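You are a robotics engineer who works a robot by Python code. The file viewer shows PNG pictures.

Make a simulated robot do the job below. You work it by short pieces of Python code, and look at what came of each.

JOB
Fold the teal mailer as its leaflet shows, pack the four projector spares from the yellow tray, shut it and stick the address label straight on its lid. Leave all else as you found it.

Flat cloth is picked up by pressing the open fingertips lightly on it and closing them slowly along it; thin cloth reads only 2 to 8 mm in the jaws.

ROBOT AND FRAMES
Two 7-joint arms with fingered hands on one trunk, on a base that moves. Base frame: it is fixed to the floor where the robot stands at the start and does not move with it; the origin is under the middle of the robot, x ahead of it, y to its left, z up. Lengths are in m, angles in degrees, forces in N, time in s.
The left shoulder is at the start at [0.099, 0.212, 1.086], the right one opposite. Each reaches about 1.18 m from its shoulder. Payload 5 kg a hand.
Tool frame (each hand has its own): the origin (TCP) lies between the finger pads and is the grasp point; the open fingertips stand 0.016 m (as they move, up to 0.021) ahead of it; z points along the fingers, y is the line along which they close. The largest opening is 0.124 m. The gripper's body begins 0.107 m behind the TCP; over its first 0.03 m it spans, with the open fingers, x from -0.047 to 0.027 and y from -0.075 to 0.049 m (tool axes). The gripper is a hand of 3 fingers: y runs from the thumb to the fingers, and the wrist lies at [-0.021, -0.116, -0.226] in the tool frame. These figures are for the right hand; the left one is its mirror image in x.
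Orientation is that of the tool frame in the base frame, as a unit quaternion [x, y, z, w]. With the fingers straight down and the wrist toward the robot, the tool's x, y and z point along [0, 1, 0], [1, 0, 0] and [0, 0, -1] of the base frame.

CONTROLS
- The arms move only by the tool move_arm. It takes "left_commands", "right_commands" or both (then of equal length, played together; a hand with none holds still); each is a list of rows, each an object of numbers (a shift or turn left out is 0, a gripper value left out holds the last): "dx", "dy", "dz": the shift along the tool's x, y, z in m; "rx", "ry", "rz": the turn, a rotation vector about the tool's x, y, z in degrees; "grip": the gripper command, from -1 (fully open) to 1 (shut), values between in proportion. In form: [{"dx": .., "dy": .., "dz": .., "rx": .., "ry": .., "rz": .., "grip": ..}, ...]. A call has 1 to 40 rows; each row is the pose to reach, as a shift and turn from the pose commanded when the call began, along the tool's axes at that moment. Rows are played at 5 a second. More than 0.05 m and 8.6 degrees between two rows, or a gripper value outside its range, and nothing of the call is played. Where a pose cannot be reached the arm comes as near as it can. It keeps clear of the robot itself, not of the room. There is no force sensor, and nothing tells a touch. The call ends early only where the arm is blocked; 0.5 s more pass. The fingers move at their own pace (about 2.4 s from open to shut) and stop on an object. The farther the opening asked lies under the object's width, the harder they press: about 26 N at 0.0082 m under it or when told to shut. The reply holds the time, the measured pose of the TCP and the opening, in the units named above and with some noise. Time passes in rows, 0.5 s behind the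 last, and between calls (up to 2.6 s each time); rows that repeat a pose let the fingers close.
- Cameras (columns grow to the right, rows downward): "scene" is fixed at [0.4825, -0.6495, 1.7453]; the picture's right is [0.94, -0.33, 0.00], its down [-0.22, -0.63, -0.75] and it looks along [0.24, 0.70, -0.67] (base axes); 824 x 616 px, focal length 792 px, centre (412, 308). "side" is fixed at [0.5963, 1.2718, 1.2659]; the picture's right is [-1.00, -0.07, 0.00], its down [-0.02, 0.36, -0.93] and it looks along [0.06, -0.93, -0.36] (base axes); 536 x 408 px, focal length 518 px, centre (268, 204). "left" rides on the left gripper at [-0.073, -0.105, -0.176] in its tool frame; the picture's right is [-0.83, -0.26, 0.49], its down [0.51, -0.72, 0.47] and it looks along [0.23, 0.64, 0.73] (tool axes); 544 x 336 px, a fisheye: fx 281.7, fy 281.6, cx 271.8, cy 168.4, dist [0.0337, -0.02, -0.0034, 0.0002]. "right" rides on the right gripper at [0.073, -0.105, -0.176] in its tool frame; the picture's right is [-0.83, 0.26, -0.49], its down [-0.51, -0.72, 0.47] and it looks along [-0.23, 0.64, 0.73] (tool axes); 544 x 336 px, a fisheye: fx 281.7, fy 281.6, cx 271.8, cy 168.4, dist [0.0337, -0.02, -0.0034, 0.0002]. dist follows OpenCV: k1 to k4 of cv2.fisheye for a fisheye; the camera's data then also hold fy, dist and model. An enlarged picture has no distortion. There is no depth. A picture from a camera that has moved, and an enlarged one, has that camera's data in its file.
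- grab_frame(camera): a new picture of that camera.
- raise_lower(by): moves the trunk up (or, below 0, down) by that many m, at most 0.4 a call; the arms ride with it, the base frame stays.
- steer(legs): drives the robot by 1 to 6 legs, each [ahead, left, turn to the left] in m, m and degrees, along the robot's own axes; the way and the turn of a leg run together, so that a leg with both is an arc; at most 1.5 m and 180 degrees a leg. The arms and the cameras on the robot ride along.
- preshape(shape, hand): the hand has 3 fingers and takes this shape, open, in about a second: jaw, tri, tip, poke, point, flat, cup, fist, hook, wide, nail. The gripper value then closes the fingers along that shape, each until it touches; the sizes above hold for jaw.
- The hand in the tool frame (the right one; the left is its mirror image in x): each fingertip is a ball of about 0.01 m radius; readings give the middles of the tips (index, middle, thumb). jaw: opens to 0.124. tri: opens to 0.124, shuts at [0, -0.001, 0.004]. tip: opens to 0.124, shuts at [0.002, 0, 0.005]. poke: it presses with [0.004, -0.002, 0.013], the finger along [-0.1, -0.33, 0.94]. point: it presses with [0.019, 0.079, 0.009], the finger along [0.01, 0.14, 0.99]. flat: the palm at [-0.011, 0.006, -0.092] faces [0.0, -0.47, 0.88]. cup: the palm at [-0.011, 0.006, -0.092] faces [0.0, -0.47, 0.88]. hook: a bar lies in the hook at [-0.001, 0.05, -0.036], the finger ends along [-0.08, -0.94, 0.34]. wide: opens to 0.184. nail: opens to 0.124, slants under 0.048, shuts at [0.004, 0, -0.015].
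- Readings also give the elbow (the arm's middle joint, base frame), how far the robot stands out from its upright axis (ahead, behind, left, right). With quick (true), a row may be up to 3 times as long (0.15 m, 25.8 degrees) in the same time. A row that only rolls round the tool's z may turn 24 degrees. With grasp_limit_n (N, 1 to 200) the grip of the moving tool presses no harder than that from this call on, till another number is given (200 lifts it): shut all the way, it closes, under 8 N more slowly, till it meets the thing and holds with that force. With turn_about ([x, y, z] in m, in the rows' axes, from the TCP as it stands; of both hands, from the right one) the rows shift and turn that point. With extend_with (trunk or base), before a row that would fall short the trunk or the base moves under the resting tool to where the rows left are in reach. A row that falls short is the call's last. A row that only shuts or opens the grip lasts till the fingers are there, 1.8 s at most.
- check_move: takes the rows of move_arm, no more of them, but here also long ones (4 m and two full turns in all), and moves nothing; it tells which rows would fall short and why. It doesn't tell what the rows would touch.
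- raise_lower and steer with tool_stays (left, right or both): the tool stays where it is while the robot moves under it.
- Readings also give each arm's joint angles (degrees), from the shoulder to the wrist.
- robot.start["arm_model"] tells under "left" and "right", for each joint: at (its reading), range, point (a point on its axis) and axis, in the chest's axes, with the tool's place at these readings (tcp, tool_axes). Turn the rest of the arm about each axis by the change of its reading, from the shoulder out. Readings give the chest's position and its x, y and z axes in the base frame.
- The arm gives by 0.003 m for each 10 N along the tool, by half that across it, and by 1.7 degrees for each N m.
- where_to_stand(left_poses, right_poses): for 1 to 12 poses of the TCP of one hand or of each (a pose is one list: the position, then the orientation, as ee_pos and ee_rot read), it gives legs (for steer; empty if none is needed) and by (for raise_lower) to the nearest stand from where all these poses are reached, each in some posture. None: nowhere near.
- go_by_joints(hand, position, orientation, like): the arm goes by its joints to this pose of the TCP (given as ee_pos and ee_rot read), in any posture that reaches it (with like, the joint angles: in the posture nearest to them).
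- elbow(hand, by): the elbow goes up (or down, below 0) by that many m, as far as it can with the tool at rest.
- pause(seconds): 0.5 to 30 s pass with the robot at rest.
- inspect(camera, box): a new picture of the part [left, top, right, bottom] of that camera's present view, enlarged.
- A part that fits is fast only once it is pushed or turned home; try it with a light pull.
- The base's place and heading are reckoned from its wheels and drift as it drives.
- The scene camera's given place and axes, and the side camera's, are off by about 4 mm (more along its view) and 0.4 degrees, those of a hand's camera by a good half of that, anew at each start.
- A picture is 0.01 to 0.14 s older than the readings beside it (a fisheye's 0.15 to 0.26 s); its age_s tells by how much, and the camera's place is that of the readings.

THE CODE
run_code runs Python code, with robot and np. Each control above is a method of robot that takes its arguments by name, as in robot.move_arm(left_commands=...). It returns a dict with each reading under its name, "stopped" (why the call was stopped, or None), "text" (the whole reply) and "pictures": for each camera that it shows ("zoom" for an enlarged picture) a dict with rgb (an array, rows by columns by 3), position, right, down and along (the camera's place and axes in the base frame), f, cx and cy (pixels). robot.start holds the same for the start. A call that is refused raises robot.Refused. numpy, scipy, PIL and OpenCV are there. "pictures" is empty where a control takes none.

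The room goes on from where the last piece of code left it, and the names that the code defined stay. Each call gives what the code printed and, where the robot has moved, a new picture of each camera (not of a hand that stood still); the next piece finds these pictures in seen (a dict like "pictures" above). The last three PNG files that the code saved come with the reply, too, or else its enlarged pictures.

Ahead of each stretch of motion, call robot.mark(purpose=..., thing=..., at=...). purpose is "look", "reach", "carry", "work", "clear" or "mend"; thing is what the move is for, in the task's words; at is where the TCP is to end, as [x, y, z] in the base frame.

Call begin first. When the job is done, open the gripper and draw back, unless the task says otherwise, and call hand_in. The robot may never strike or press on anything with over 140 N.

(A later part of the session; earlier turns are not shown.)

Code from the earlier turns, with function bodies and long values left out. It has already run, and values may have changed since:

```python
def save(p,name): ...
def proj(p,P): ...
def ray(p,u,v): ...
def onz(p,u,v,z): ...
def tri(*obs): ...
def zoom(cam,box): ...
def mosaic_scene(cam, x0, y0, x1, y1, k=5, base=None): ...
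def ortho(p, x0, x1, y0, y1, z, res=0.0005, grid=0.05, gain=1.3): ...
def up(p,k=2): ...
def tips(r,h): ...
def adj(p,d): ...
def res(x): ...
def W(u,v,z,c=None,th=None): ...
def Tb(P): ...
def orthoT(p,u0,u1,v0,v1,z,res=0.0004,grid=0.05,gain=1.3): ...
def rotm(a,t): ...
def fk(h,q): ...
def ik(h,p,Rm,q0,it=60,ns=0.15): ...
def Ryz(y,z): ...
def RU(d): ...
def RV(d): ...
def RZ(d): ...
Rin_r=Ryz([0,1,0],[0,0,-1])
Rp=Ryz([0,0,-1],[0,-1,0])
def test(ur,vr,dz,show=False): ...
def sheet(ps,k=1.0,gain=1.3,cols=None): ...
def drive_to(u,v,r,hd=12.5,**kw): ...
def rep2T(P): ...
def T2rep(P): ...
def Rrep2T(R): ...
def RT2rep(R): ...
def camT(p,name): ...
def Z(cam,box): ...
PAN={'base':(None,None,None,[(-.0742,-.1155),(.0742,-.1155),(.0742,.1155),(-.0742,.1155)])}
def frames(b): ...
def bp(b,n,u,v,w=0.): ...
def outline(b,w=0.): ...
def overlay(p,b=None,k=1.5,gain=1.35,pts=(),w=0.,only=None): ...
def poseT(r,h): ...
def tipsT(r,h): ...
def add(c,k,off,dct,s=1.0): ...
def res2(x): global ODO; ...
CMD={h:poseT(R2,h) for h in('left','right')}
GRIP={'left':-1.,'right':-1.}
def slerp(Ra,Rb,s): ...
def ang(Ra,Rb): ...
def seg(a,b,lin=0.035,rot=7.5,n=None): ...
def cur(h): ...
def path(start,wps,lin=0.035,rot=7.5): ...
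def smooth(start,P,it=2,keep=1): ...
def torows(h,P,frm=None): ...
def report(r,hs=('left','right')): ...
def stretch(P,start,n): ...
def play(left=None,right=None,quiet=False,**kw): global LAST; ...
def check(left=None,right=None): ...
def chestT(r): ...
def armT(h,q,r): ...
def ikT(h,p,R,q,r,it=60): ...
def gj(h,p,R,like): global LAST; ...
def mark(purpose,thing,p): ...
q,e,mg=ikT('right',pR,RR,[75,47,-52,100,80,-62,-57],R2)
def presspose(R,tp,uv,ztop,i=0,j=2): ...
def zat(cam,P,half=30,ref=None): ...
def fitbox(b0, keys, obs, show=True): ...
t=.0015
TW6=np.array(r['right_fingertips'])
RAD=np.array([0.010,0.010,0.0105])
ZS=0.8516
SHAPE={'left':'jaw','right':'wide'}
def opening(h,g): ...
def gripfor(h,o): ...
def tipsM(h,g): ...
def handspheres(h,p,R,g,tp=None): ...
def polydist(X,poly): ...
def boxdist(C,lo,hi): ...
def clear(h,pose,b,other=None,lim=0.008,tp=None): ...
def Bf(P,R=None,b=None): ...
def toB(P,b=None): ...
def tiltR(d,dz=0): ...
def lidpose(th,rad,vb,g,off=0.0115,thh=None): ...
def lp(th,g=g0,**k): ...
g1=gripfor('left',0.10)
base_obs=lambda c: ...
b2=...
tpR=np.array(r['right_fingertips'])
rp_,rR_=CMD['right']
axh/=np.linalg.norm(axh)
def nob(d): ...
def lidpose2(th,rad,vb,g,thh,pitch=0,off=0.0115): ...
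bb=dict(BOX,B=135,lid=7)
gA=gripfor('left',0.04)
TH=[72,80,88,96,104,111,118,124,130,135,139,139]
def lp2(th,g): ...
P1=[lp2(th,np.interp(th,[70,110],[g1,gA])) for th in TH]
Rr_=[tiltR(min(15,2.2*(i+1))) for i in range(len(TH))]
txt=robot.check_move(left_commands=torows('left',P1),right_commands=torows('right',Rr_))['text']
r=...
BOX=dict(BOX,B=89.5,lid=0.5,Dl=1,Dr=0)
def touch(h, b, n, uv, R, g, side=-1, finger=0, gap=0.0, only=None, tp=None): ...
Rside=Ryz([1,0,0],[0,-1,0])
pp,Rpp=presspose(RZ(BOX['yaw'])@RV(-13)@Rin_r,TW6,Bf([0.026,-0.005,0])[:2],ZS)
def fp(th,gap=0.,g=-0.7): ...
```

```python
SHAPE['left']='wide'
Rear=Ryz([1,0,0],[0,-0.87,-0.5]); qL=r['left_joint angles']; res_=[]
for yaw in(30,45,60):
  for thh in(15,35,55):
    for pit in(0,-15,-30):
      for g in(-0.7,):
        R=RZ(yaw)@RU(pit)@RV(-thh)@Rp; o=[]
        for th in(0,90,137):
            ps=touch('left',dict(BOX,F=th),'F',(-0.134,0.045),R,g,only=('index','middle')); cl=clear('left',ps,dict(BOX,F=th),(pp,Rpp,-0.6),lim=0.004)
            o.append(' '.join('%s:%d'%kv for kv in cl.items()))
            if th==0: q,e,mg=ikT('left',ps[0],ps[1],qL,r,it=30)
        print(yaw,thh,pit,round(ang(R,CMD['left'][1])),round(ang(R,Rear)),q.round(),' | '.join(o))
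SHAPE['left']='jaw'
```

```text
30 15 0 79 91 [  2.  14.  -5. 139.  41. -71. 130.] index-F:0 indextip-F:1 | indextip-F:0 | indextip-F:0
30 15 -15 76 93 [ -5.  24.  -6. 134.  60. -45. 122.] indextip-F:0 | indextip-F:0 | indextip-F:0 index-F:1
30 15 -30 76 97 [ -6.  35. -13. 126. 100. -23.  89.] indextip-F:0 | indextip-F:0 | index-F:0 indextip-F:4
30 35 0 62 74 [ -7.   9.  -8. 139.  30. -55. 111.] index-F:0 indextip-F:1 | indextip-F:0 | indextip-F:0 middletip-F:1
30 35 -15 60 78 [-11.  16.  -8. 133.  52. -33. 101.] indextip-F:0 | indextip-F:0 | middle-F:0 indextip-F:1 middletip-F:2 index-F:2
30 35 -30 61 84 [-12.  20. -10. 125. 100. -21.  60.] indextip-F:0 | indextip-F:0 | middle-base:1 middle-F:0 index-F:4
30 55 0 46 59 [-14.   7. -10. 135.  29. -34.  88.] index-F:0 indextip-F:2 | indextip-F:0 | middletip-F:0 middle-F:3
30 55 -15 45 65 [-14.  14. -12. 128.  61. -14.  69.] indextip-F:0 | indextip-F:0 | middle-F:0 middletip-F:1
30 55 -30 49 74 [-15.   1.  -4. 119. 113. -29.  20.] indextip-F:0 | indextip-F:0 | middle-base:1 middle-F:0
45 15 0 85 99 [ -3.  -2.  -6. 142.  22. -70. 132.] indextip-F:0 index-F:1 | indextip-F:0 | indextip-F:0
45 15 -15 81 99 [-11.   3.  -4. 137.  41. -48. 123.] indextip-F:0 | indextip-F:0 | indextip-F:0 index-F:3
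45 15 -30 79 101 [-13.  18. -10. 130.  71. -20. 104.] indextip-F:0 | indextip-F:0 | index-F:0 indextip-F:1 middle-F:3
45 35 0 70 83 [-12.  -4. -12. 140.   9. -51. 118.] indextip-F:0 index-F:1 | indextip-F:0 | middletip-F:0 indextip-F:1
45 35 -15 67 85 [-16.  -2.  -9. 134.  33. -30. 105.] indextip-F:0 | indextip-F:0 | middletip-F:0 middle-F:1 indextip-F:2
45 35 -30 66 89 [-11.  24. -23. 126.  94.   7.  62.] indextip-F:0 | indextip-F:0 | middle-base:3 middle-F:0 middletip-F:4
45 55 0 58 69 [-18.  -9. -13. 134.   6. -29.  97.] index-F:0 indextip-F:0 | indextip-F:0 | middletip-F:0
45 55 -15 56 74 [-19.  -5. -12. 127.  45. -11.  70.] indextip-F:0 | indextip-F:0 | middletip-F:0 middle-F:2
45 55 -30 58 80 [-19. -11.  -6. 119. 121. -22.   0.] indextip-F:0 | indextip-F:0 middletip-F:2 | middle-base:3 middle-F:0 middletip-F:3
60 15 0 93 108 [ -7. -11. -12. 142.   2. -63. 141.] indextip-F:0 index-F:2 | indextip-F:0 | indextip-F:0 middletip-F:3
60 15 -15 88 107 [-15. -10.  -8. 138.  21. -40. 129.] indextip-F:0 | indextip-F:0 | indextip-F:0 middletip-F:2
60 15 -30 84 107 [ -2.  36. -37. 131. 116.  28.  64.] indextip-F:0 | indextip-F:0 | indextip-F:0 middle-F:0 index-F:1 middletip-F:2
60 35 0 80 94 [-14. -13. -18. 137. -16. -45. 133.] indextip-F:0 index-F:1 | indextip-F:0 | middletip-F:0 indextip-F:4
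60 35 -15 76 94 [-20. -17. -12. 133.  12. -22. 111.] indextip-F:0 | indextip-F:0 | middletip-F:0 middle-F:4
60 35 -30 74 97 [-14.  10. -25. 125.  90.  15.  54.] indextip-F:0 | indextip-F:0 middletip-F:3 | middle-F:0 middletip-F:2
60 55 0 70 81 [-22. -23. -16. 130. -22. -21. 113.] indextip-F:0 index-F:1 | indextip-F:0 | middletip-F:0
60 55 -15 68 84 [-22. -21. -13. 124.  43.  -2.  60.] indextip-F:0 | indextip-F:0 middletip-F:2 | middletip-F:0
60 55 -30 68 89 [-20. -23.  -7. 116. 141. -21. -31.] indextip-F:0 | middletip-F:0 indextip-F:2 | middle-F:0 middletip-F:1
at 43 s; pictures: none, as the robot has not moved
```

```python
SHAPE['left']='wide'; gF=-0.8
RF=RZ(20)@RU(-12)@RV(-52)@Rp
def fp(th,gap=0.): return touch('left',dict(BOX,F=th),'F',(-0.0742-np.interp(th,[0,60,137],[0.058,0.064,0.066]),0.04),RF,gF,gap=gap,only=('index','middle'))
for th in(0,30,60,90,120,137):
    ps=fp(th); print(th,np.round(toB(ps[0]),3),clear('left',ps,dict(BOX,F=th),(pp,Rpp,-0.6),lim=0.008),ikT('left',ps[0],ps[1],qL,r)[0].round())
f0=fp(0,0.012); f_pre=(f0[0]+[-0.035,0.01,0.004],RF,gF)
SHAPE['left']='jaw'
c=cur('left')
out=(c[0]+[-0.02,0.105,0.01],c[1],-1.)
mid=(Bf([-0.13,0.22,0.13]),slerp(c[1],RF,0.4),-1.)
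PO=smooth(c,path(c,[out+(0.03,),mid]),it=1)
for ps in PO: print(clear('left',ps,BOX,cur('right'),lim=0.01))
SHAPE['left']='wide'
mid2=(Bf([-0.235,0.04,0.075]),RF,gF)
PI=smooth(mid,path(mid,[mid2,f_pre,f0+(0.015,)]),it=2)
for ps in PI: print(clear('left',ps,BOX,(pp,Rpp,-0.6),lim=0.01))
PF=[fp(th) for th in(0,12,25,38,51,64,77,90,102,113,123,131,137,138)]
SHAPE['left']='jaw'
print(len(PO+PI+PF)); check(left=PO+PI+PF)
```

```text
0 [-0.204  0.012  0.039] {'indextip-F': 0, 'index-F': 4} [-10.  25. -14. 129.  62. -21.  79.]
30 [-0.205  0.012  0.071] {'indextip-F': 0, 'index-F': 6} [-11.  23. -11. 134.  57. -26.  84.]
60 [-0.188  0.012  0.101] {'indextip-F': 0, 'index-F': 7} [ -8.  21.  -9. 136.  54. -31.  89.]
90 [-0.158  0.012  0.116] {'indextip-F': 0, 'index-F': 6} [ -3.  20.  -9. 135.  52. -35.  92.]
120 [-0.124  0.012  0.113] {'indextip-F': 0, 'middle-F': 1, 'middletip-F': 1, 'index-F': 2} [  1.  19.  -9. 132.  52. -36.  93.]
137 [-0.111  0.012  0.11 ] {'middle-F': 0, 'middletip-F': 2, 'indextip-F': 8, 'index-F': 8} [  3.  19. -10. 130.  52. -36.  93.]
{}
{}
{}
{}
{}
{}
{}
{}
{}
{}
{}
{}
{}
{'middle-Fl': 5}
{'middle-F': 2, 'middletip-F': 5, 'middle-Fl': 5}
{}
{'indextip-F': 5}
{'indextip-F': 8}
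{'indextip-F': 10}
{}
{}
35
check 35 every row is in reach
left fingertips at the last pose, as now bent (base frame): [[0.377, 0.651, 0.938], [0.366, 0.64, 0.918], [0.296, 0.614, 0.994]]
at 43 s; pictures: scene, side
```

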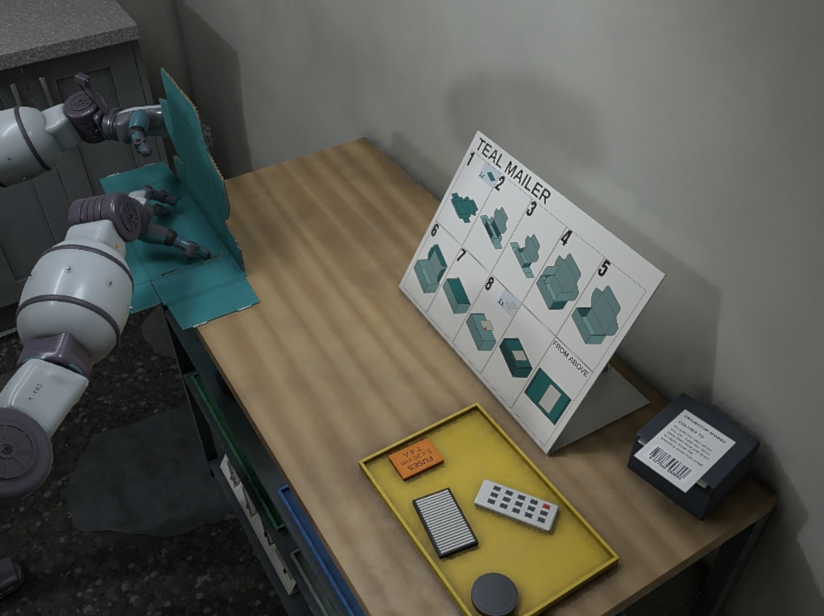

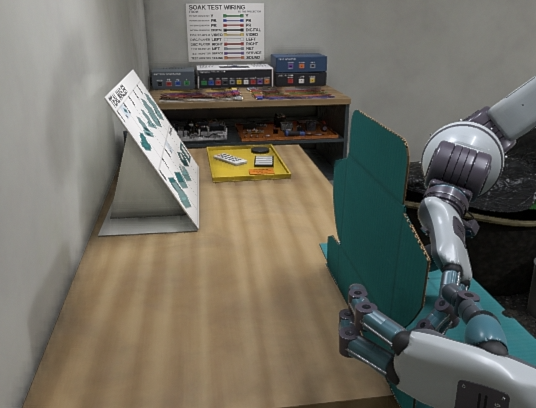

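```python
PRr=[]
for i,s in enumerate(np.linspace(0,1,8)[1:]):
    p_,R_=presspose(RZ(5.3+(BOX['yaw']-5.3)*s)@RV(-(49+(13-49)*s))@Rin_r,TW6,Bf([0.018+0.008*s,-0.012+0.007*s,0])[:2],ZS)
    PRr.append((p_+[0,0,[0.002,0.004,0.005,0.005,0.005,0.004,0.002][i]],R_,-0.6))
PRr+=[(pp+[0,0,-0.002],Rpp,-0.6),(pp+[0,0,-0.004],Rpp,-0.6)]
print([round(ang(a[1],b[1]),1) for a,b in zip([cur('right')]+PRr,PRr)],len(PO))
mark('reach','front wall of the teal mailer',f0[0])
r=play(left=PO,right=PRr)
r=robot.preshape(shape='wide',hand='left'); SHAPE['left']='wide'; GRIP['left']=-1.
RF2=RZ(27)@RU(-5)@RV(-36)@Rp
def fp(th,gap=0.): return touch('left',dict(BOX,F=th),'F',(-0.0742-np.interp(th,[0,60,137],[0.058,0.063,0.063]),0.04),slerp(RF,RF2,np.clip((th-60)/77,0,1)),gF,gap=gap,only=('index','middle'))
mid2=(Bf([-0.265,0.04,0.085]),RF,gF); f_pre=(f0[0]+[-0.05,0.005,-0.002],RF,gF)
PI=smooth(cur('left'),path(cur('left'),[mid2,f_pre,f0+(0.017,)]),it=2)
print([clear('left',ps,BOX,cur('right'),lim=0.008) for ps in PI])
r=play(left=PI)
print(r['left_fingertips'],tipsM('left',gF)); print(toB(tipsT(r,'left')).round(4),toB(tipsT(r,'right')).round(4))
overlay(zat('left',tipsT(r,'left')[0],100),BOX,2,w=.0015,pts=tipsT(r,'left')).save('a.png')
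overlay(Z('scene',[60,40,340,340]),BOX,1.5).save('b.png')
```

```text
[np.float64(5.2), np.float64(5.2), np.float64(5.2), np.float64(5.2), np.float64(5.2), np.float64(5.2), np.float64(5.2), np.float64(0.0), np.float64(0.0)] 9
left at [-0.2254  0.4018  0.9828] err mm [ 0.2 -0.7  1.3] deg [0.  0.4 0.4] w 0.1182 q [-2, 37, 11, 119, 114, -42, 33]
right at [-0.0704  0.1743  0.8593] err mm [0.3 0.1 4.4] deg [-0.7 -0.  -0.1] w 0.148 q [65, 32, -56, 102, 66, -64, -40]
t 45.8 chest [-0.709  0.149  1.312]
[{}, {}, {}, {}, {}, {}, {}, {}, {}, {}, {}, {}]
left at [-0.3041  0.1968  0.8798] err mm [1.2 0.7 0.9] deg [-0.3 -0.  -0. ] w 0.1662 q [-10, 23, -12, 128, 66, -22, 73]
right at [-0.0713  0.1739  0.8586] err mm [-0.6 -0.3  3.7] deg [-0.8  0.1 -0. ] w 0.1482 q [65, 32, -56, 102, 66, -64, -40]
t 49.7 chest [-0.709  0.149  1.312]
[[-0.0074, 0.0917, -0.0105], [0.0162, 0.0923, -0.0101], [-0.0006, -0.0938, -0.0099]] [[-0.0085      0.0918     -0.01049351]
 [ 0.016       0.0918     -0.01049351]
 [ 0.         -0.0928     -0.01258811]]
[[-0.1316  0.04   -0.0235]
 [-0.1431  0.0308 -0.0419]
 [-0.2797  0.0061  0.0832]] [[ 0.0205  0.0766  0.0088]
 [ 0.0453  0.0795  0.0138]
 [ 0.028  -0.0887  0.0105]]
at 50 s; pictures: scene, right, left, side, a.png, b.png
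```

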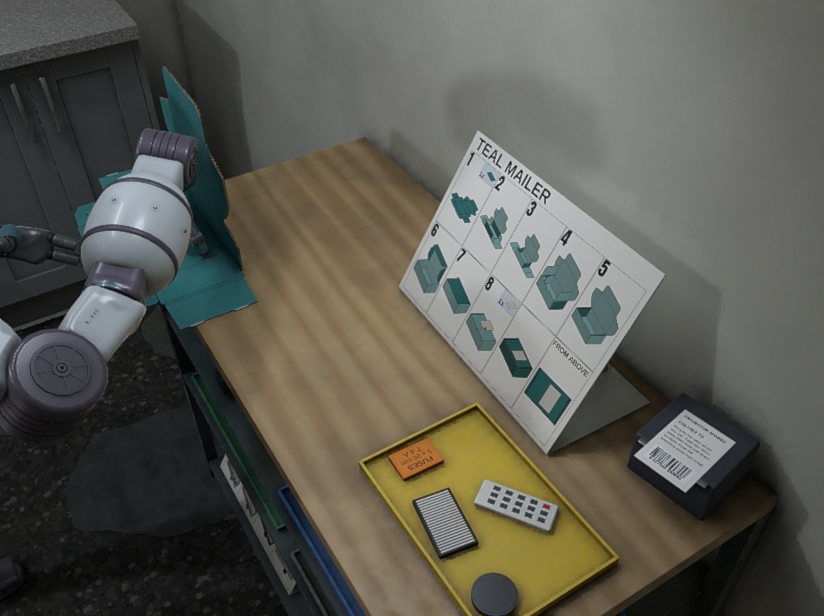

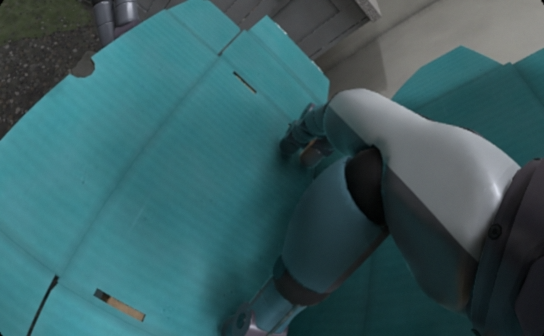

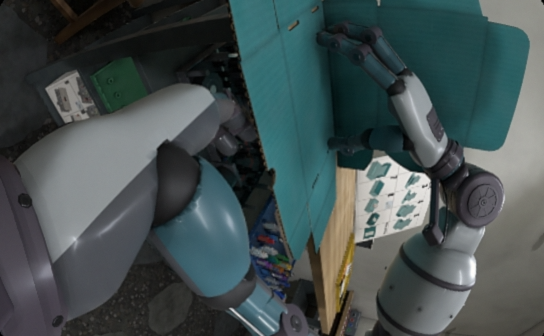

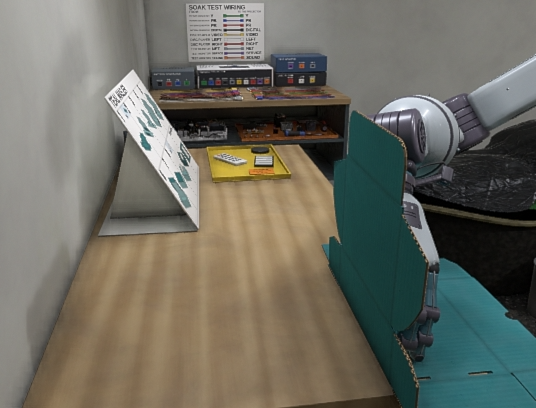

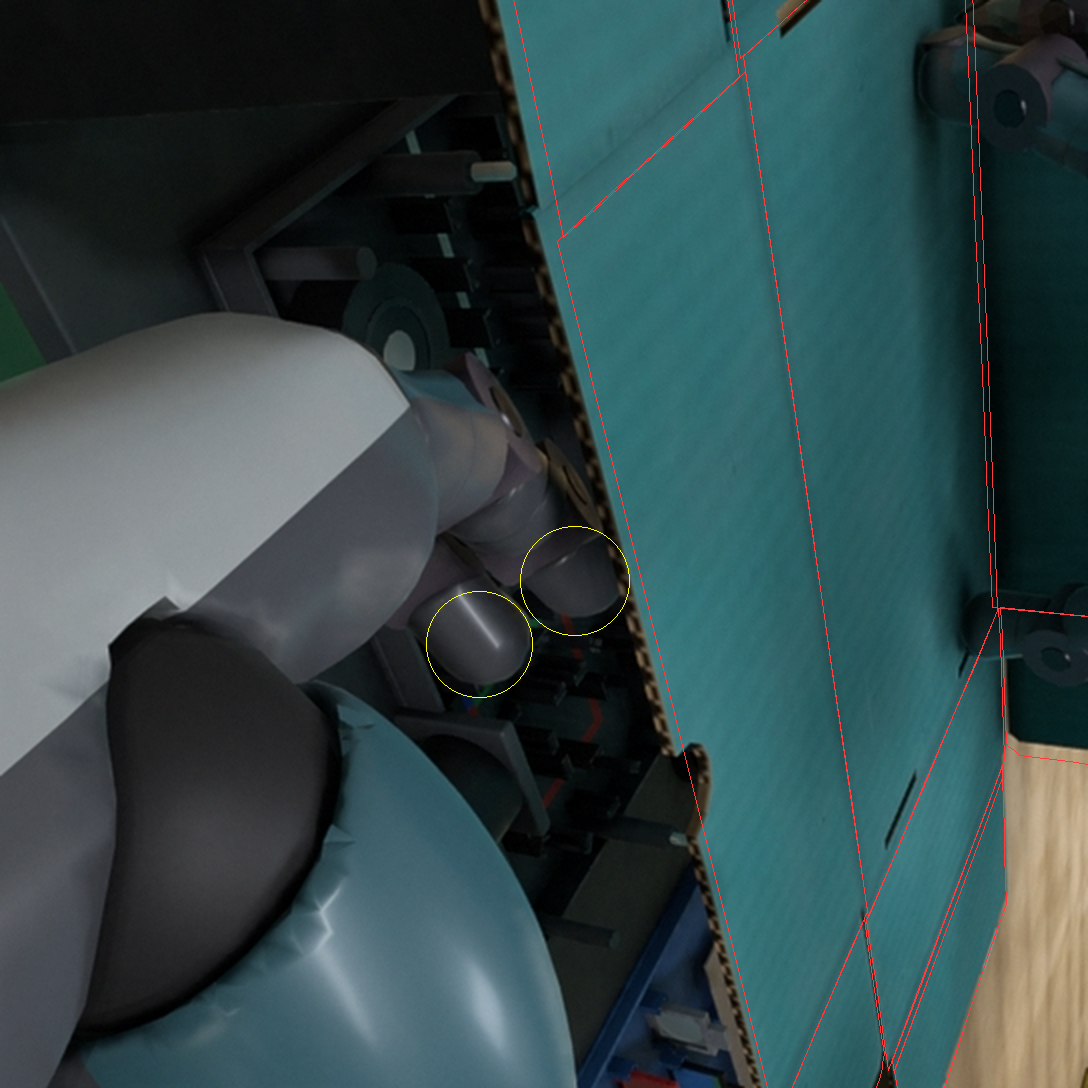

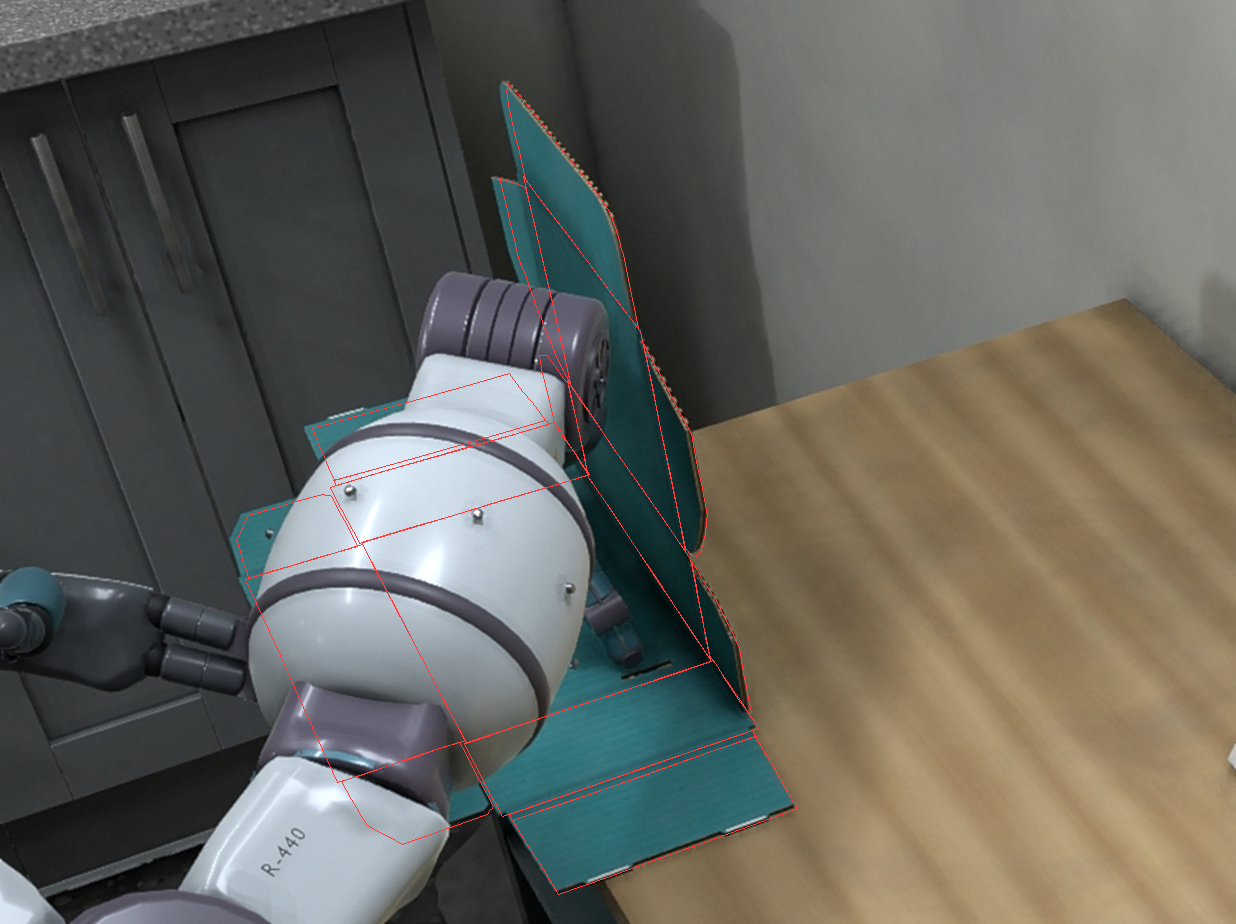

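```python
BOX=dict(BOX,u=BOX['u']-0.001,v=BOX['v']+0.0015,yaw=BOX['yaw']+0.4)
PF=[fp(th) for th in(0,12,25,38,51,64,77,90,102,113,123,131,137,139)]
print(clear('left',PF[-1],dict(BOX,F=139),cur('right'),lim=0.008))
mark('work','front wall of the teal mailer',PF[-1][0])
r=play(left=PF)
c1=Z('side',[330,170,536,408]); h1=Z('left',[170,0,420,336]); r1=r
r=play(left=[fp(th) for th in(128,114,98,82,70)])
c2=Z('side',[330,170,536,408]); h2=Z('left',[170,0,420,336])
sheet([overlay(c1,dict(BOX,F=135),1.8),overlay(h1,dict(BOX,F=135),1.5)]).save('a.png')
sheet([overlay(c2,dict(BOX,F=90),1.8),overlay(h2,dict(BOX,F=90),1.5)]).save('b.png')
```

```text
{'indextip-F': 0, 'middletip-F': 0, 'middle-F': 1, 'index-F': 3}
left at [-0.189   0.1923  0.9729] err mm [-1.1  2.4  1.5] deg [-0.2 -0.4  0.3] w 0.166 q [8, 12, -8, 135, 37, -60, 116]
right at [-0.0696  0.1741  0.8599] err mm [ 1.1 -0.   5. ] deg [-0.7  0.1  0.2] w 0.1475 q [65, 32, -56, 101, 66, -64, -40]
t 53.0 chest [-0.711  0.149  1.314]
left at [-0.2799  0.1973  0.9598] err mm [-1.3  1.8 -0.7] deg [-0.   0.2  0.2] w 0.1669 q [-6, 21, -9, 137, 48, -34, 96]
right at [-0.0696  0.174   0.8602] err mm [ 1.1 -0.1  5.3] deg [-0.7 -0.   0.1] w 0.1457 q [65, 32, -56, 101, 66, -64, -40]
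t 54.4 chest [-0.71   0.149  1.314]
at 54 s; pictures: scene, left, side, a.png, b.png
```

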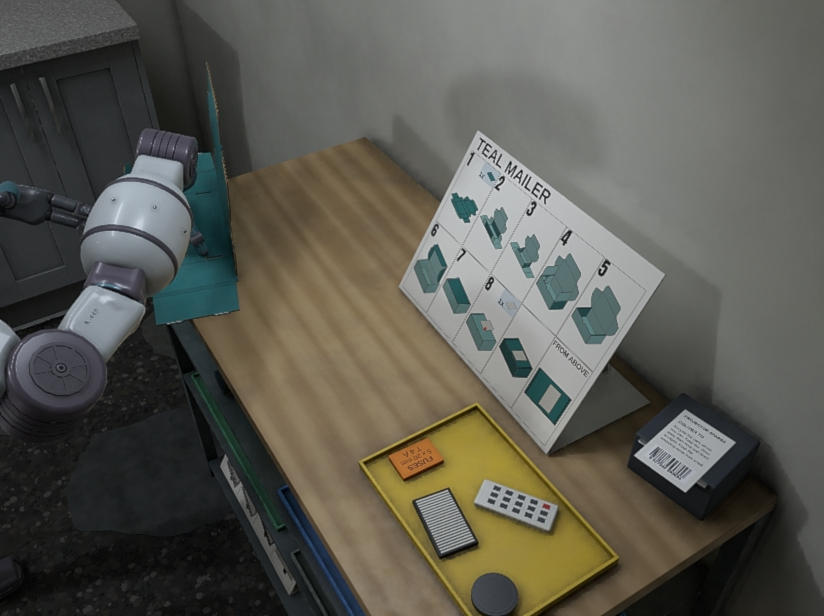

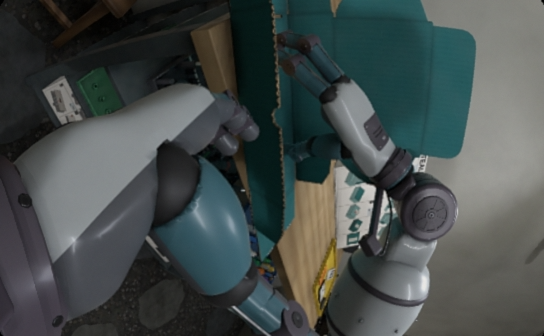

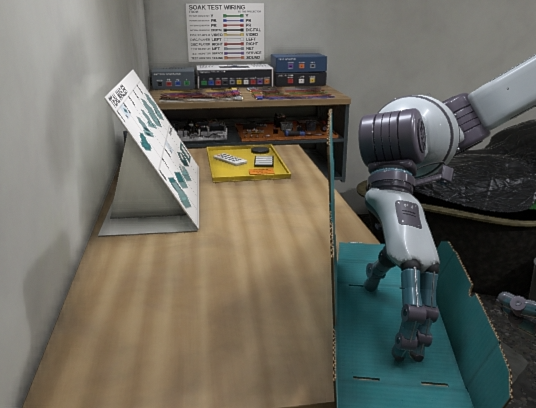

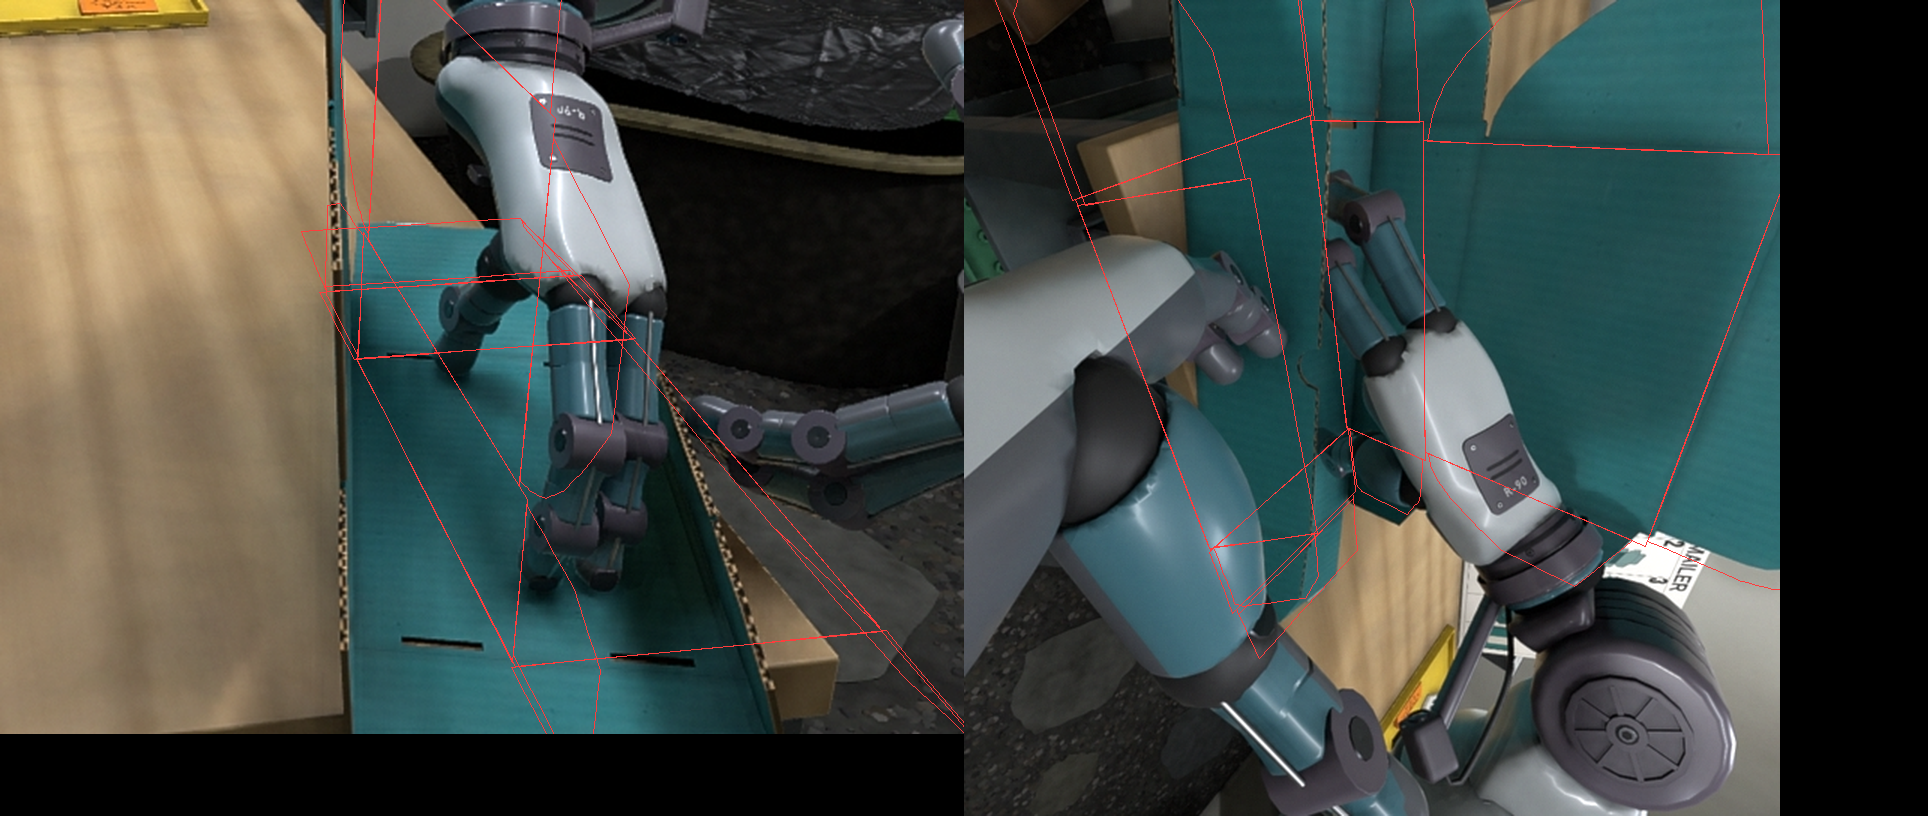

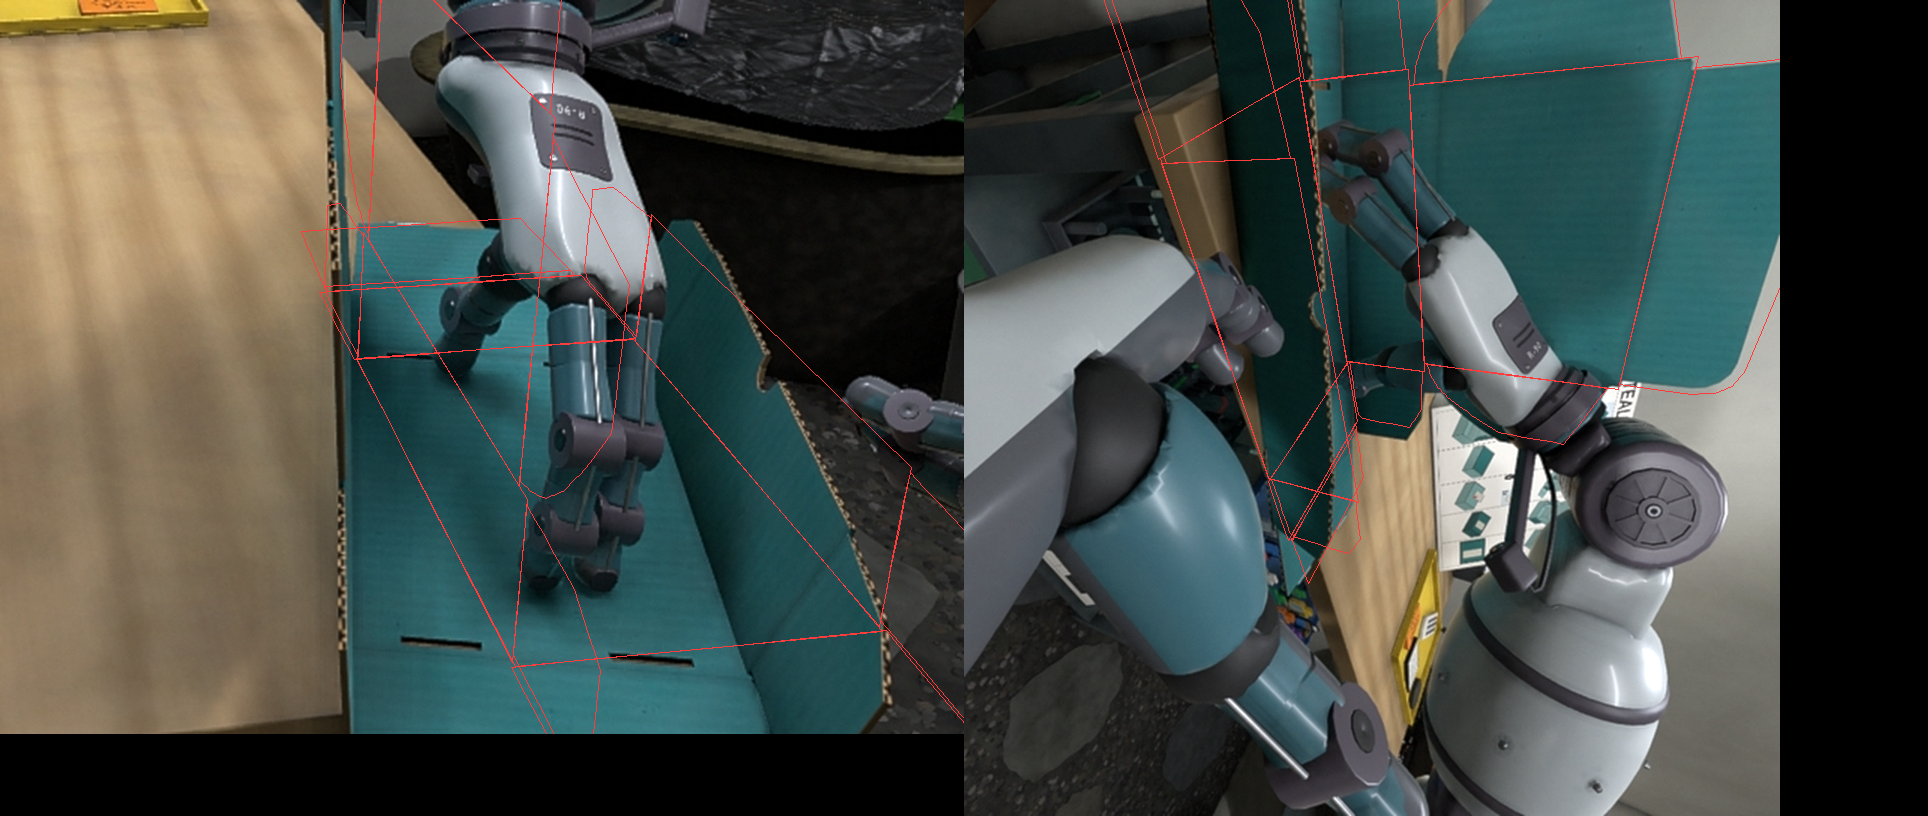

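```python
cs=Z('scene',[100,40,340,340]); cd=Z('side',[300,200,536,408]); hr=Z('right',[0,100,236,336])
sheet([cs],1.7).save('a.png'); sheet([cd],2.5).save('b.png')
```

```text
at 54 s; pictures: a.png, b.png
```

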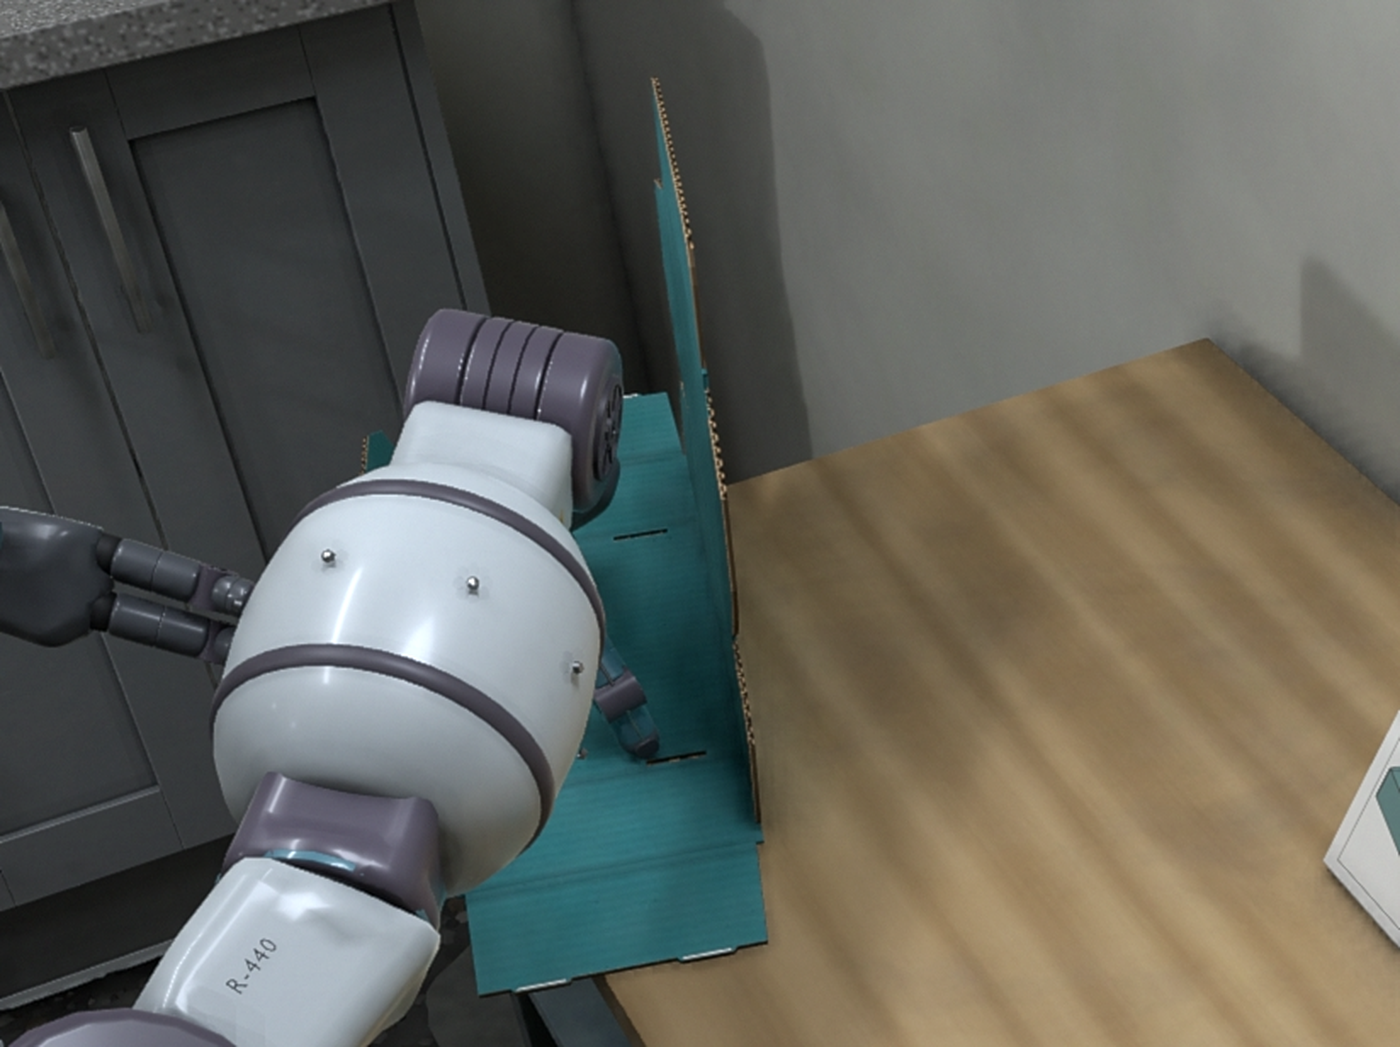

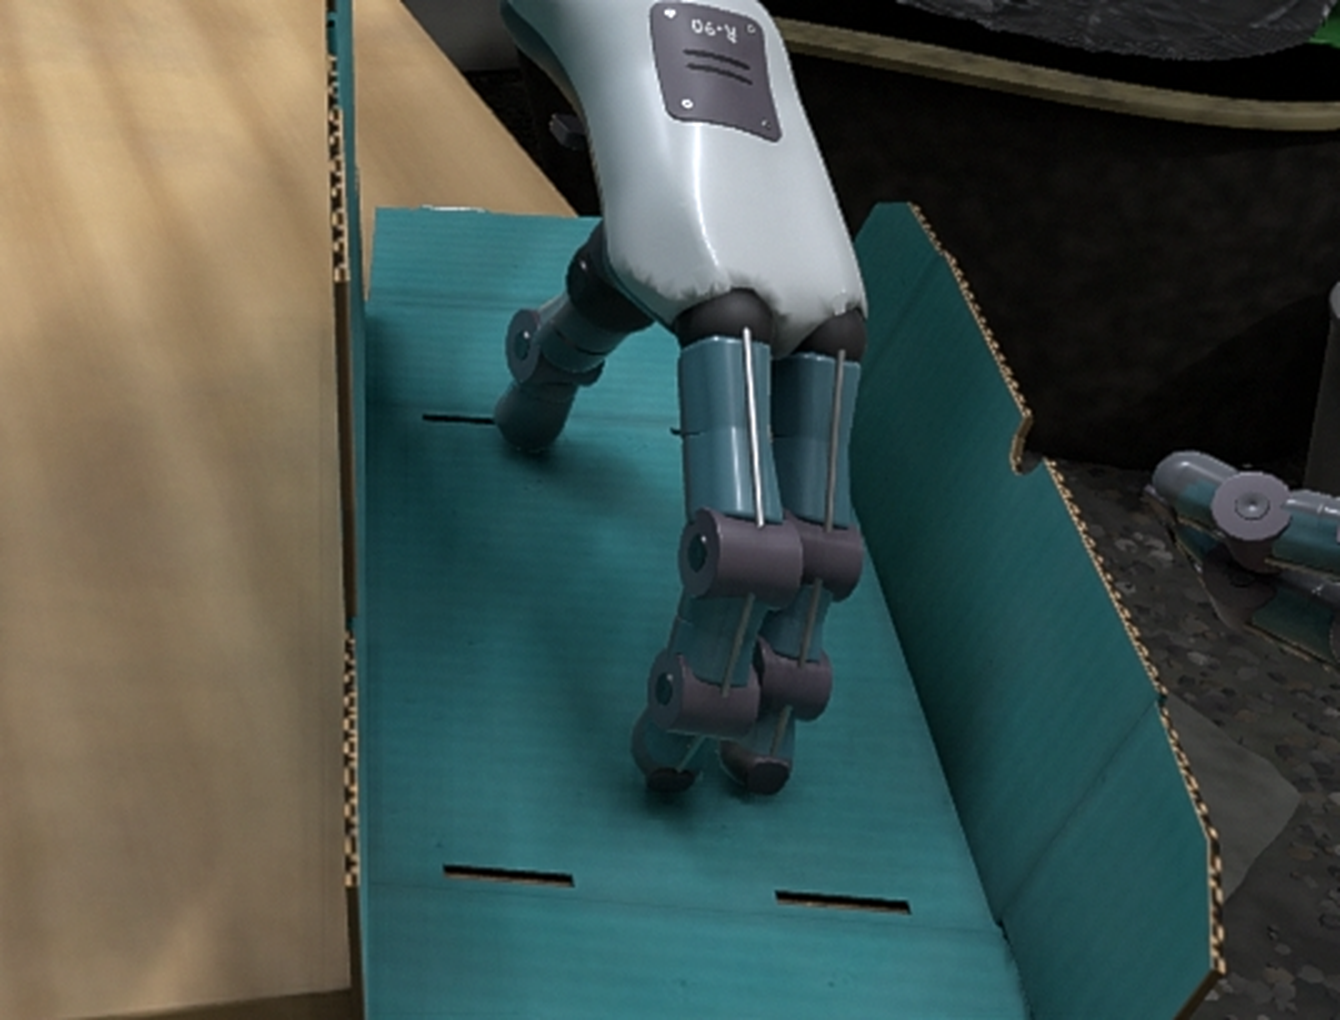

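```python
BOX=fitbox(dict(BOX,F=70,yaw=-14),['u','v','yaw','F'],[(cs,1.7,'Ir',(.0682,-.2662,t),(767,940)),(cs,1.7,'Ir',(-.0682,-.2662,t),(479,993)),(cs,1.7,'Il',(.0682,.2662,t),(668,393)),(cd,2.5,'Ir',(.0682,-.2662,t),(376,208)),
 (cd,2.5,'F',(-.147,.113,t),(1158,696)),(cd,2.5,'Fl',(-.1295,.183,t),(1211,968)),(cd,2.5,'Fr',(-.1422,-.158,t),(908,204)),(cd,2.5,'F',(-.0742,.113,t),(997,922))])
gH=gripfor('right',0.11); TH_=tipsM('right',gH)
pp,Rpp=presspose(RZ(BOX['yaw'])@RV(-13)@Rin_r,TH_,Bf([0.027,0.028,0])[:2],ZS); Rpp=RZ(BOX['yaw'])@RU(-0.9)@RZ(-BOX['yaw'])@Rpp
print(nob(clear('right',(pp,Rpp,gH),dict(BOX,F=138),lim=0.012)))
RFb=RZ(BOX['yaw'])@RZ(24)@RU(-10)@RV(-48)@Rp; RF2b=RZ(BOX['yaw'])@RZ(27)@RU(-5)@RV(-36)@Rp
def fp(th,gap=0.): return touch('left',dict(BOX,F=th),'F',(-0.0742-0.063,-0.022),slerp(RFb,RF2b,np.clip((th-60)/77,0,1)),gF,gap=gap,only=('index','middle'))
PI=path(cur('left'),[fp(BOX['F'],0.012)],lin=0.012); PF=[fp(th) for th in(74,85,96,107,117,126,133,138,139)]
for ps in PI: print(clear('left',ps,BOX,cur('right'),lim=0.008))
print(clear('left',PF[-1],dict(BOX,F=139),(pp,Rpp,gH),lim=0.01))
c=cur('right'); PR=path(c,[(c[0]+[0,0.003,0.012],c[1],-0.55,0.008),(pp+[0,0,0.007],Rpp,gH,0.016)]); print([nob(clear('right',ps,BOX,lim=0.006)) for ps in PR])
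check(left=PI+PF,right=PR+PR[-1:]*9)
```

```text
{'u': -0.0692, 'v': 0.1855, 'yaw': -15.6752, 'F': 67.9593} res mm [ 0.3  0.2 -0.   0.8 -0.3 -0.2  0.4 -0.2  0.2 -0.2  0.5  0.5 -0.3 -0.9
 -1.2  1.4]
{}
{}
{}
{'indextip-F': 0, 'middletip-F': 0, 'middle-F': 1, 'index-F': 3}
[{}, {}, {}, {}, {}]
check 14 every row is in reach
left fingertips at the last pose, as now bent (base frame): [[0.438, 0.638, 0.902], [0.42, 0.628, 0.887], [0.327, 0.602, 1.046]]
right fingertips at the last pose, as now bent (base frame): [[0.501, 0.767, 0.874], [0.525, 0.768, 0.88], [0.498, 0.601, 0.876]]
at 54 s; pictures: scene, side
```

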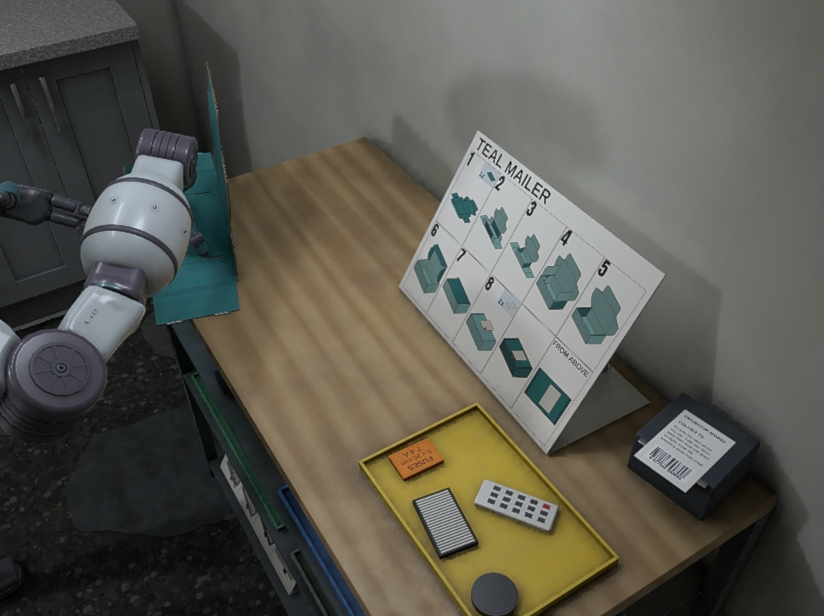

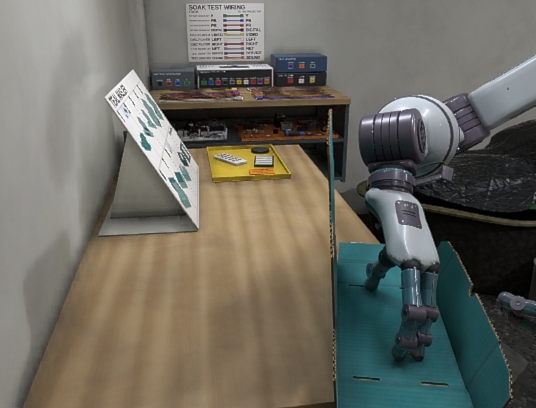

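```python
mark('mend','teal mailer',pp)
r=play(left=PI,right=PR+[(pp+[0,0,0.001],Rpp,gH),(pp+[0,0,-0.004],Rpp,gH)])
print(r['right_fingertips'],toB(tipsT(r,'right')).round(4))
mark('work','front wall of the teal mailer',PF[-1][0])
r=play(left=PF)
c1=Z('side',[300,200,536,408]); r1=r
r=play(left=[fp(th) for th in(128,114,98,84,74)])
c2=Z('side',[300,200,536,408]); cs=Z('scene',[100,40,340,340])
overlay(c1,dict(BOX,F=135),2.2).save('a.png')
overlay(c2,dict(BOX,F=90),2.5).save('b.png')
```

```text
left at [-0.2643  0.1848  0.9591] err mm [-2.3  0.1  0.3] deg [-0.1 -0.1  0.3] w 0.1669 q [4, 31, -13, 132, 64, -39, 94]
right at [-0.0328  0.206   0.8674] err mm [-0.5  1.4  5.3] deg [ 0.1 -0.2  0. ] w 0.1099 q [66, 27, -56, 99, 53, -64, -23]
t 56.3 chest [-0.71   0.149  1.314]
[[0.0077, 0.062, 0.0065], [-0.0149, 0.0605, 0.0049], [-0.0022, -0.0599, 0.0047]] [[ 0.0234  0.0917  0.0088]
 [ 0.0451  0.0901  0.0154]
 [ 0.0327 -0.0302  0.0109]]
left at [-0.1675  0.1575  0.9729] err mm [-0.6  0.2  1.5] deg [0.2 0.3 0.2] w 0.166 q [21, 25, -16, 126, 55, -57, 113]
right at [-0.0318  0.2052  0.8683] err mm [0.4 0.6 6.2] deg [ 0.3 -0.4 -0.1] w 0.1096 q [66, 27, -56, 99, 53, -64, -24]
t 58.6 chest [-0.711  0.149  1.314]
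left at [-0.2451  0.1802  0.9667] err mm [-0.5  0.4 -1. ] deg [ 0.1  0.  -0. ] w 0.1673 q [7, 30, -14, 132, 62, -42, 97]
right at [-0.0317  0.2053  0.8683] err mm [0.5 0.7 6.2] deg [ 0.3 -0.4 -0.1] w 0.1091 q [65, 27, -56, 99, 54, -64, -24]
t 60.1 chest [-0.709  0.148  1.313]
at 60 s; pictures: scene, right, left, side, a.png, b.png
```

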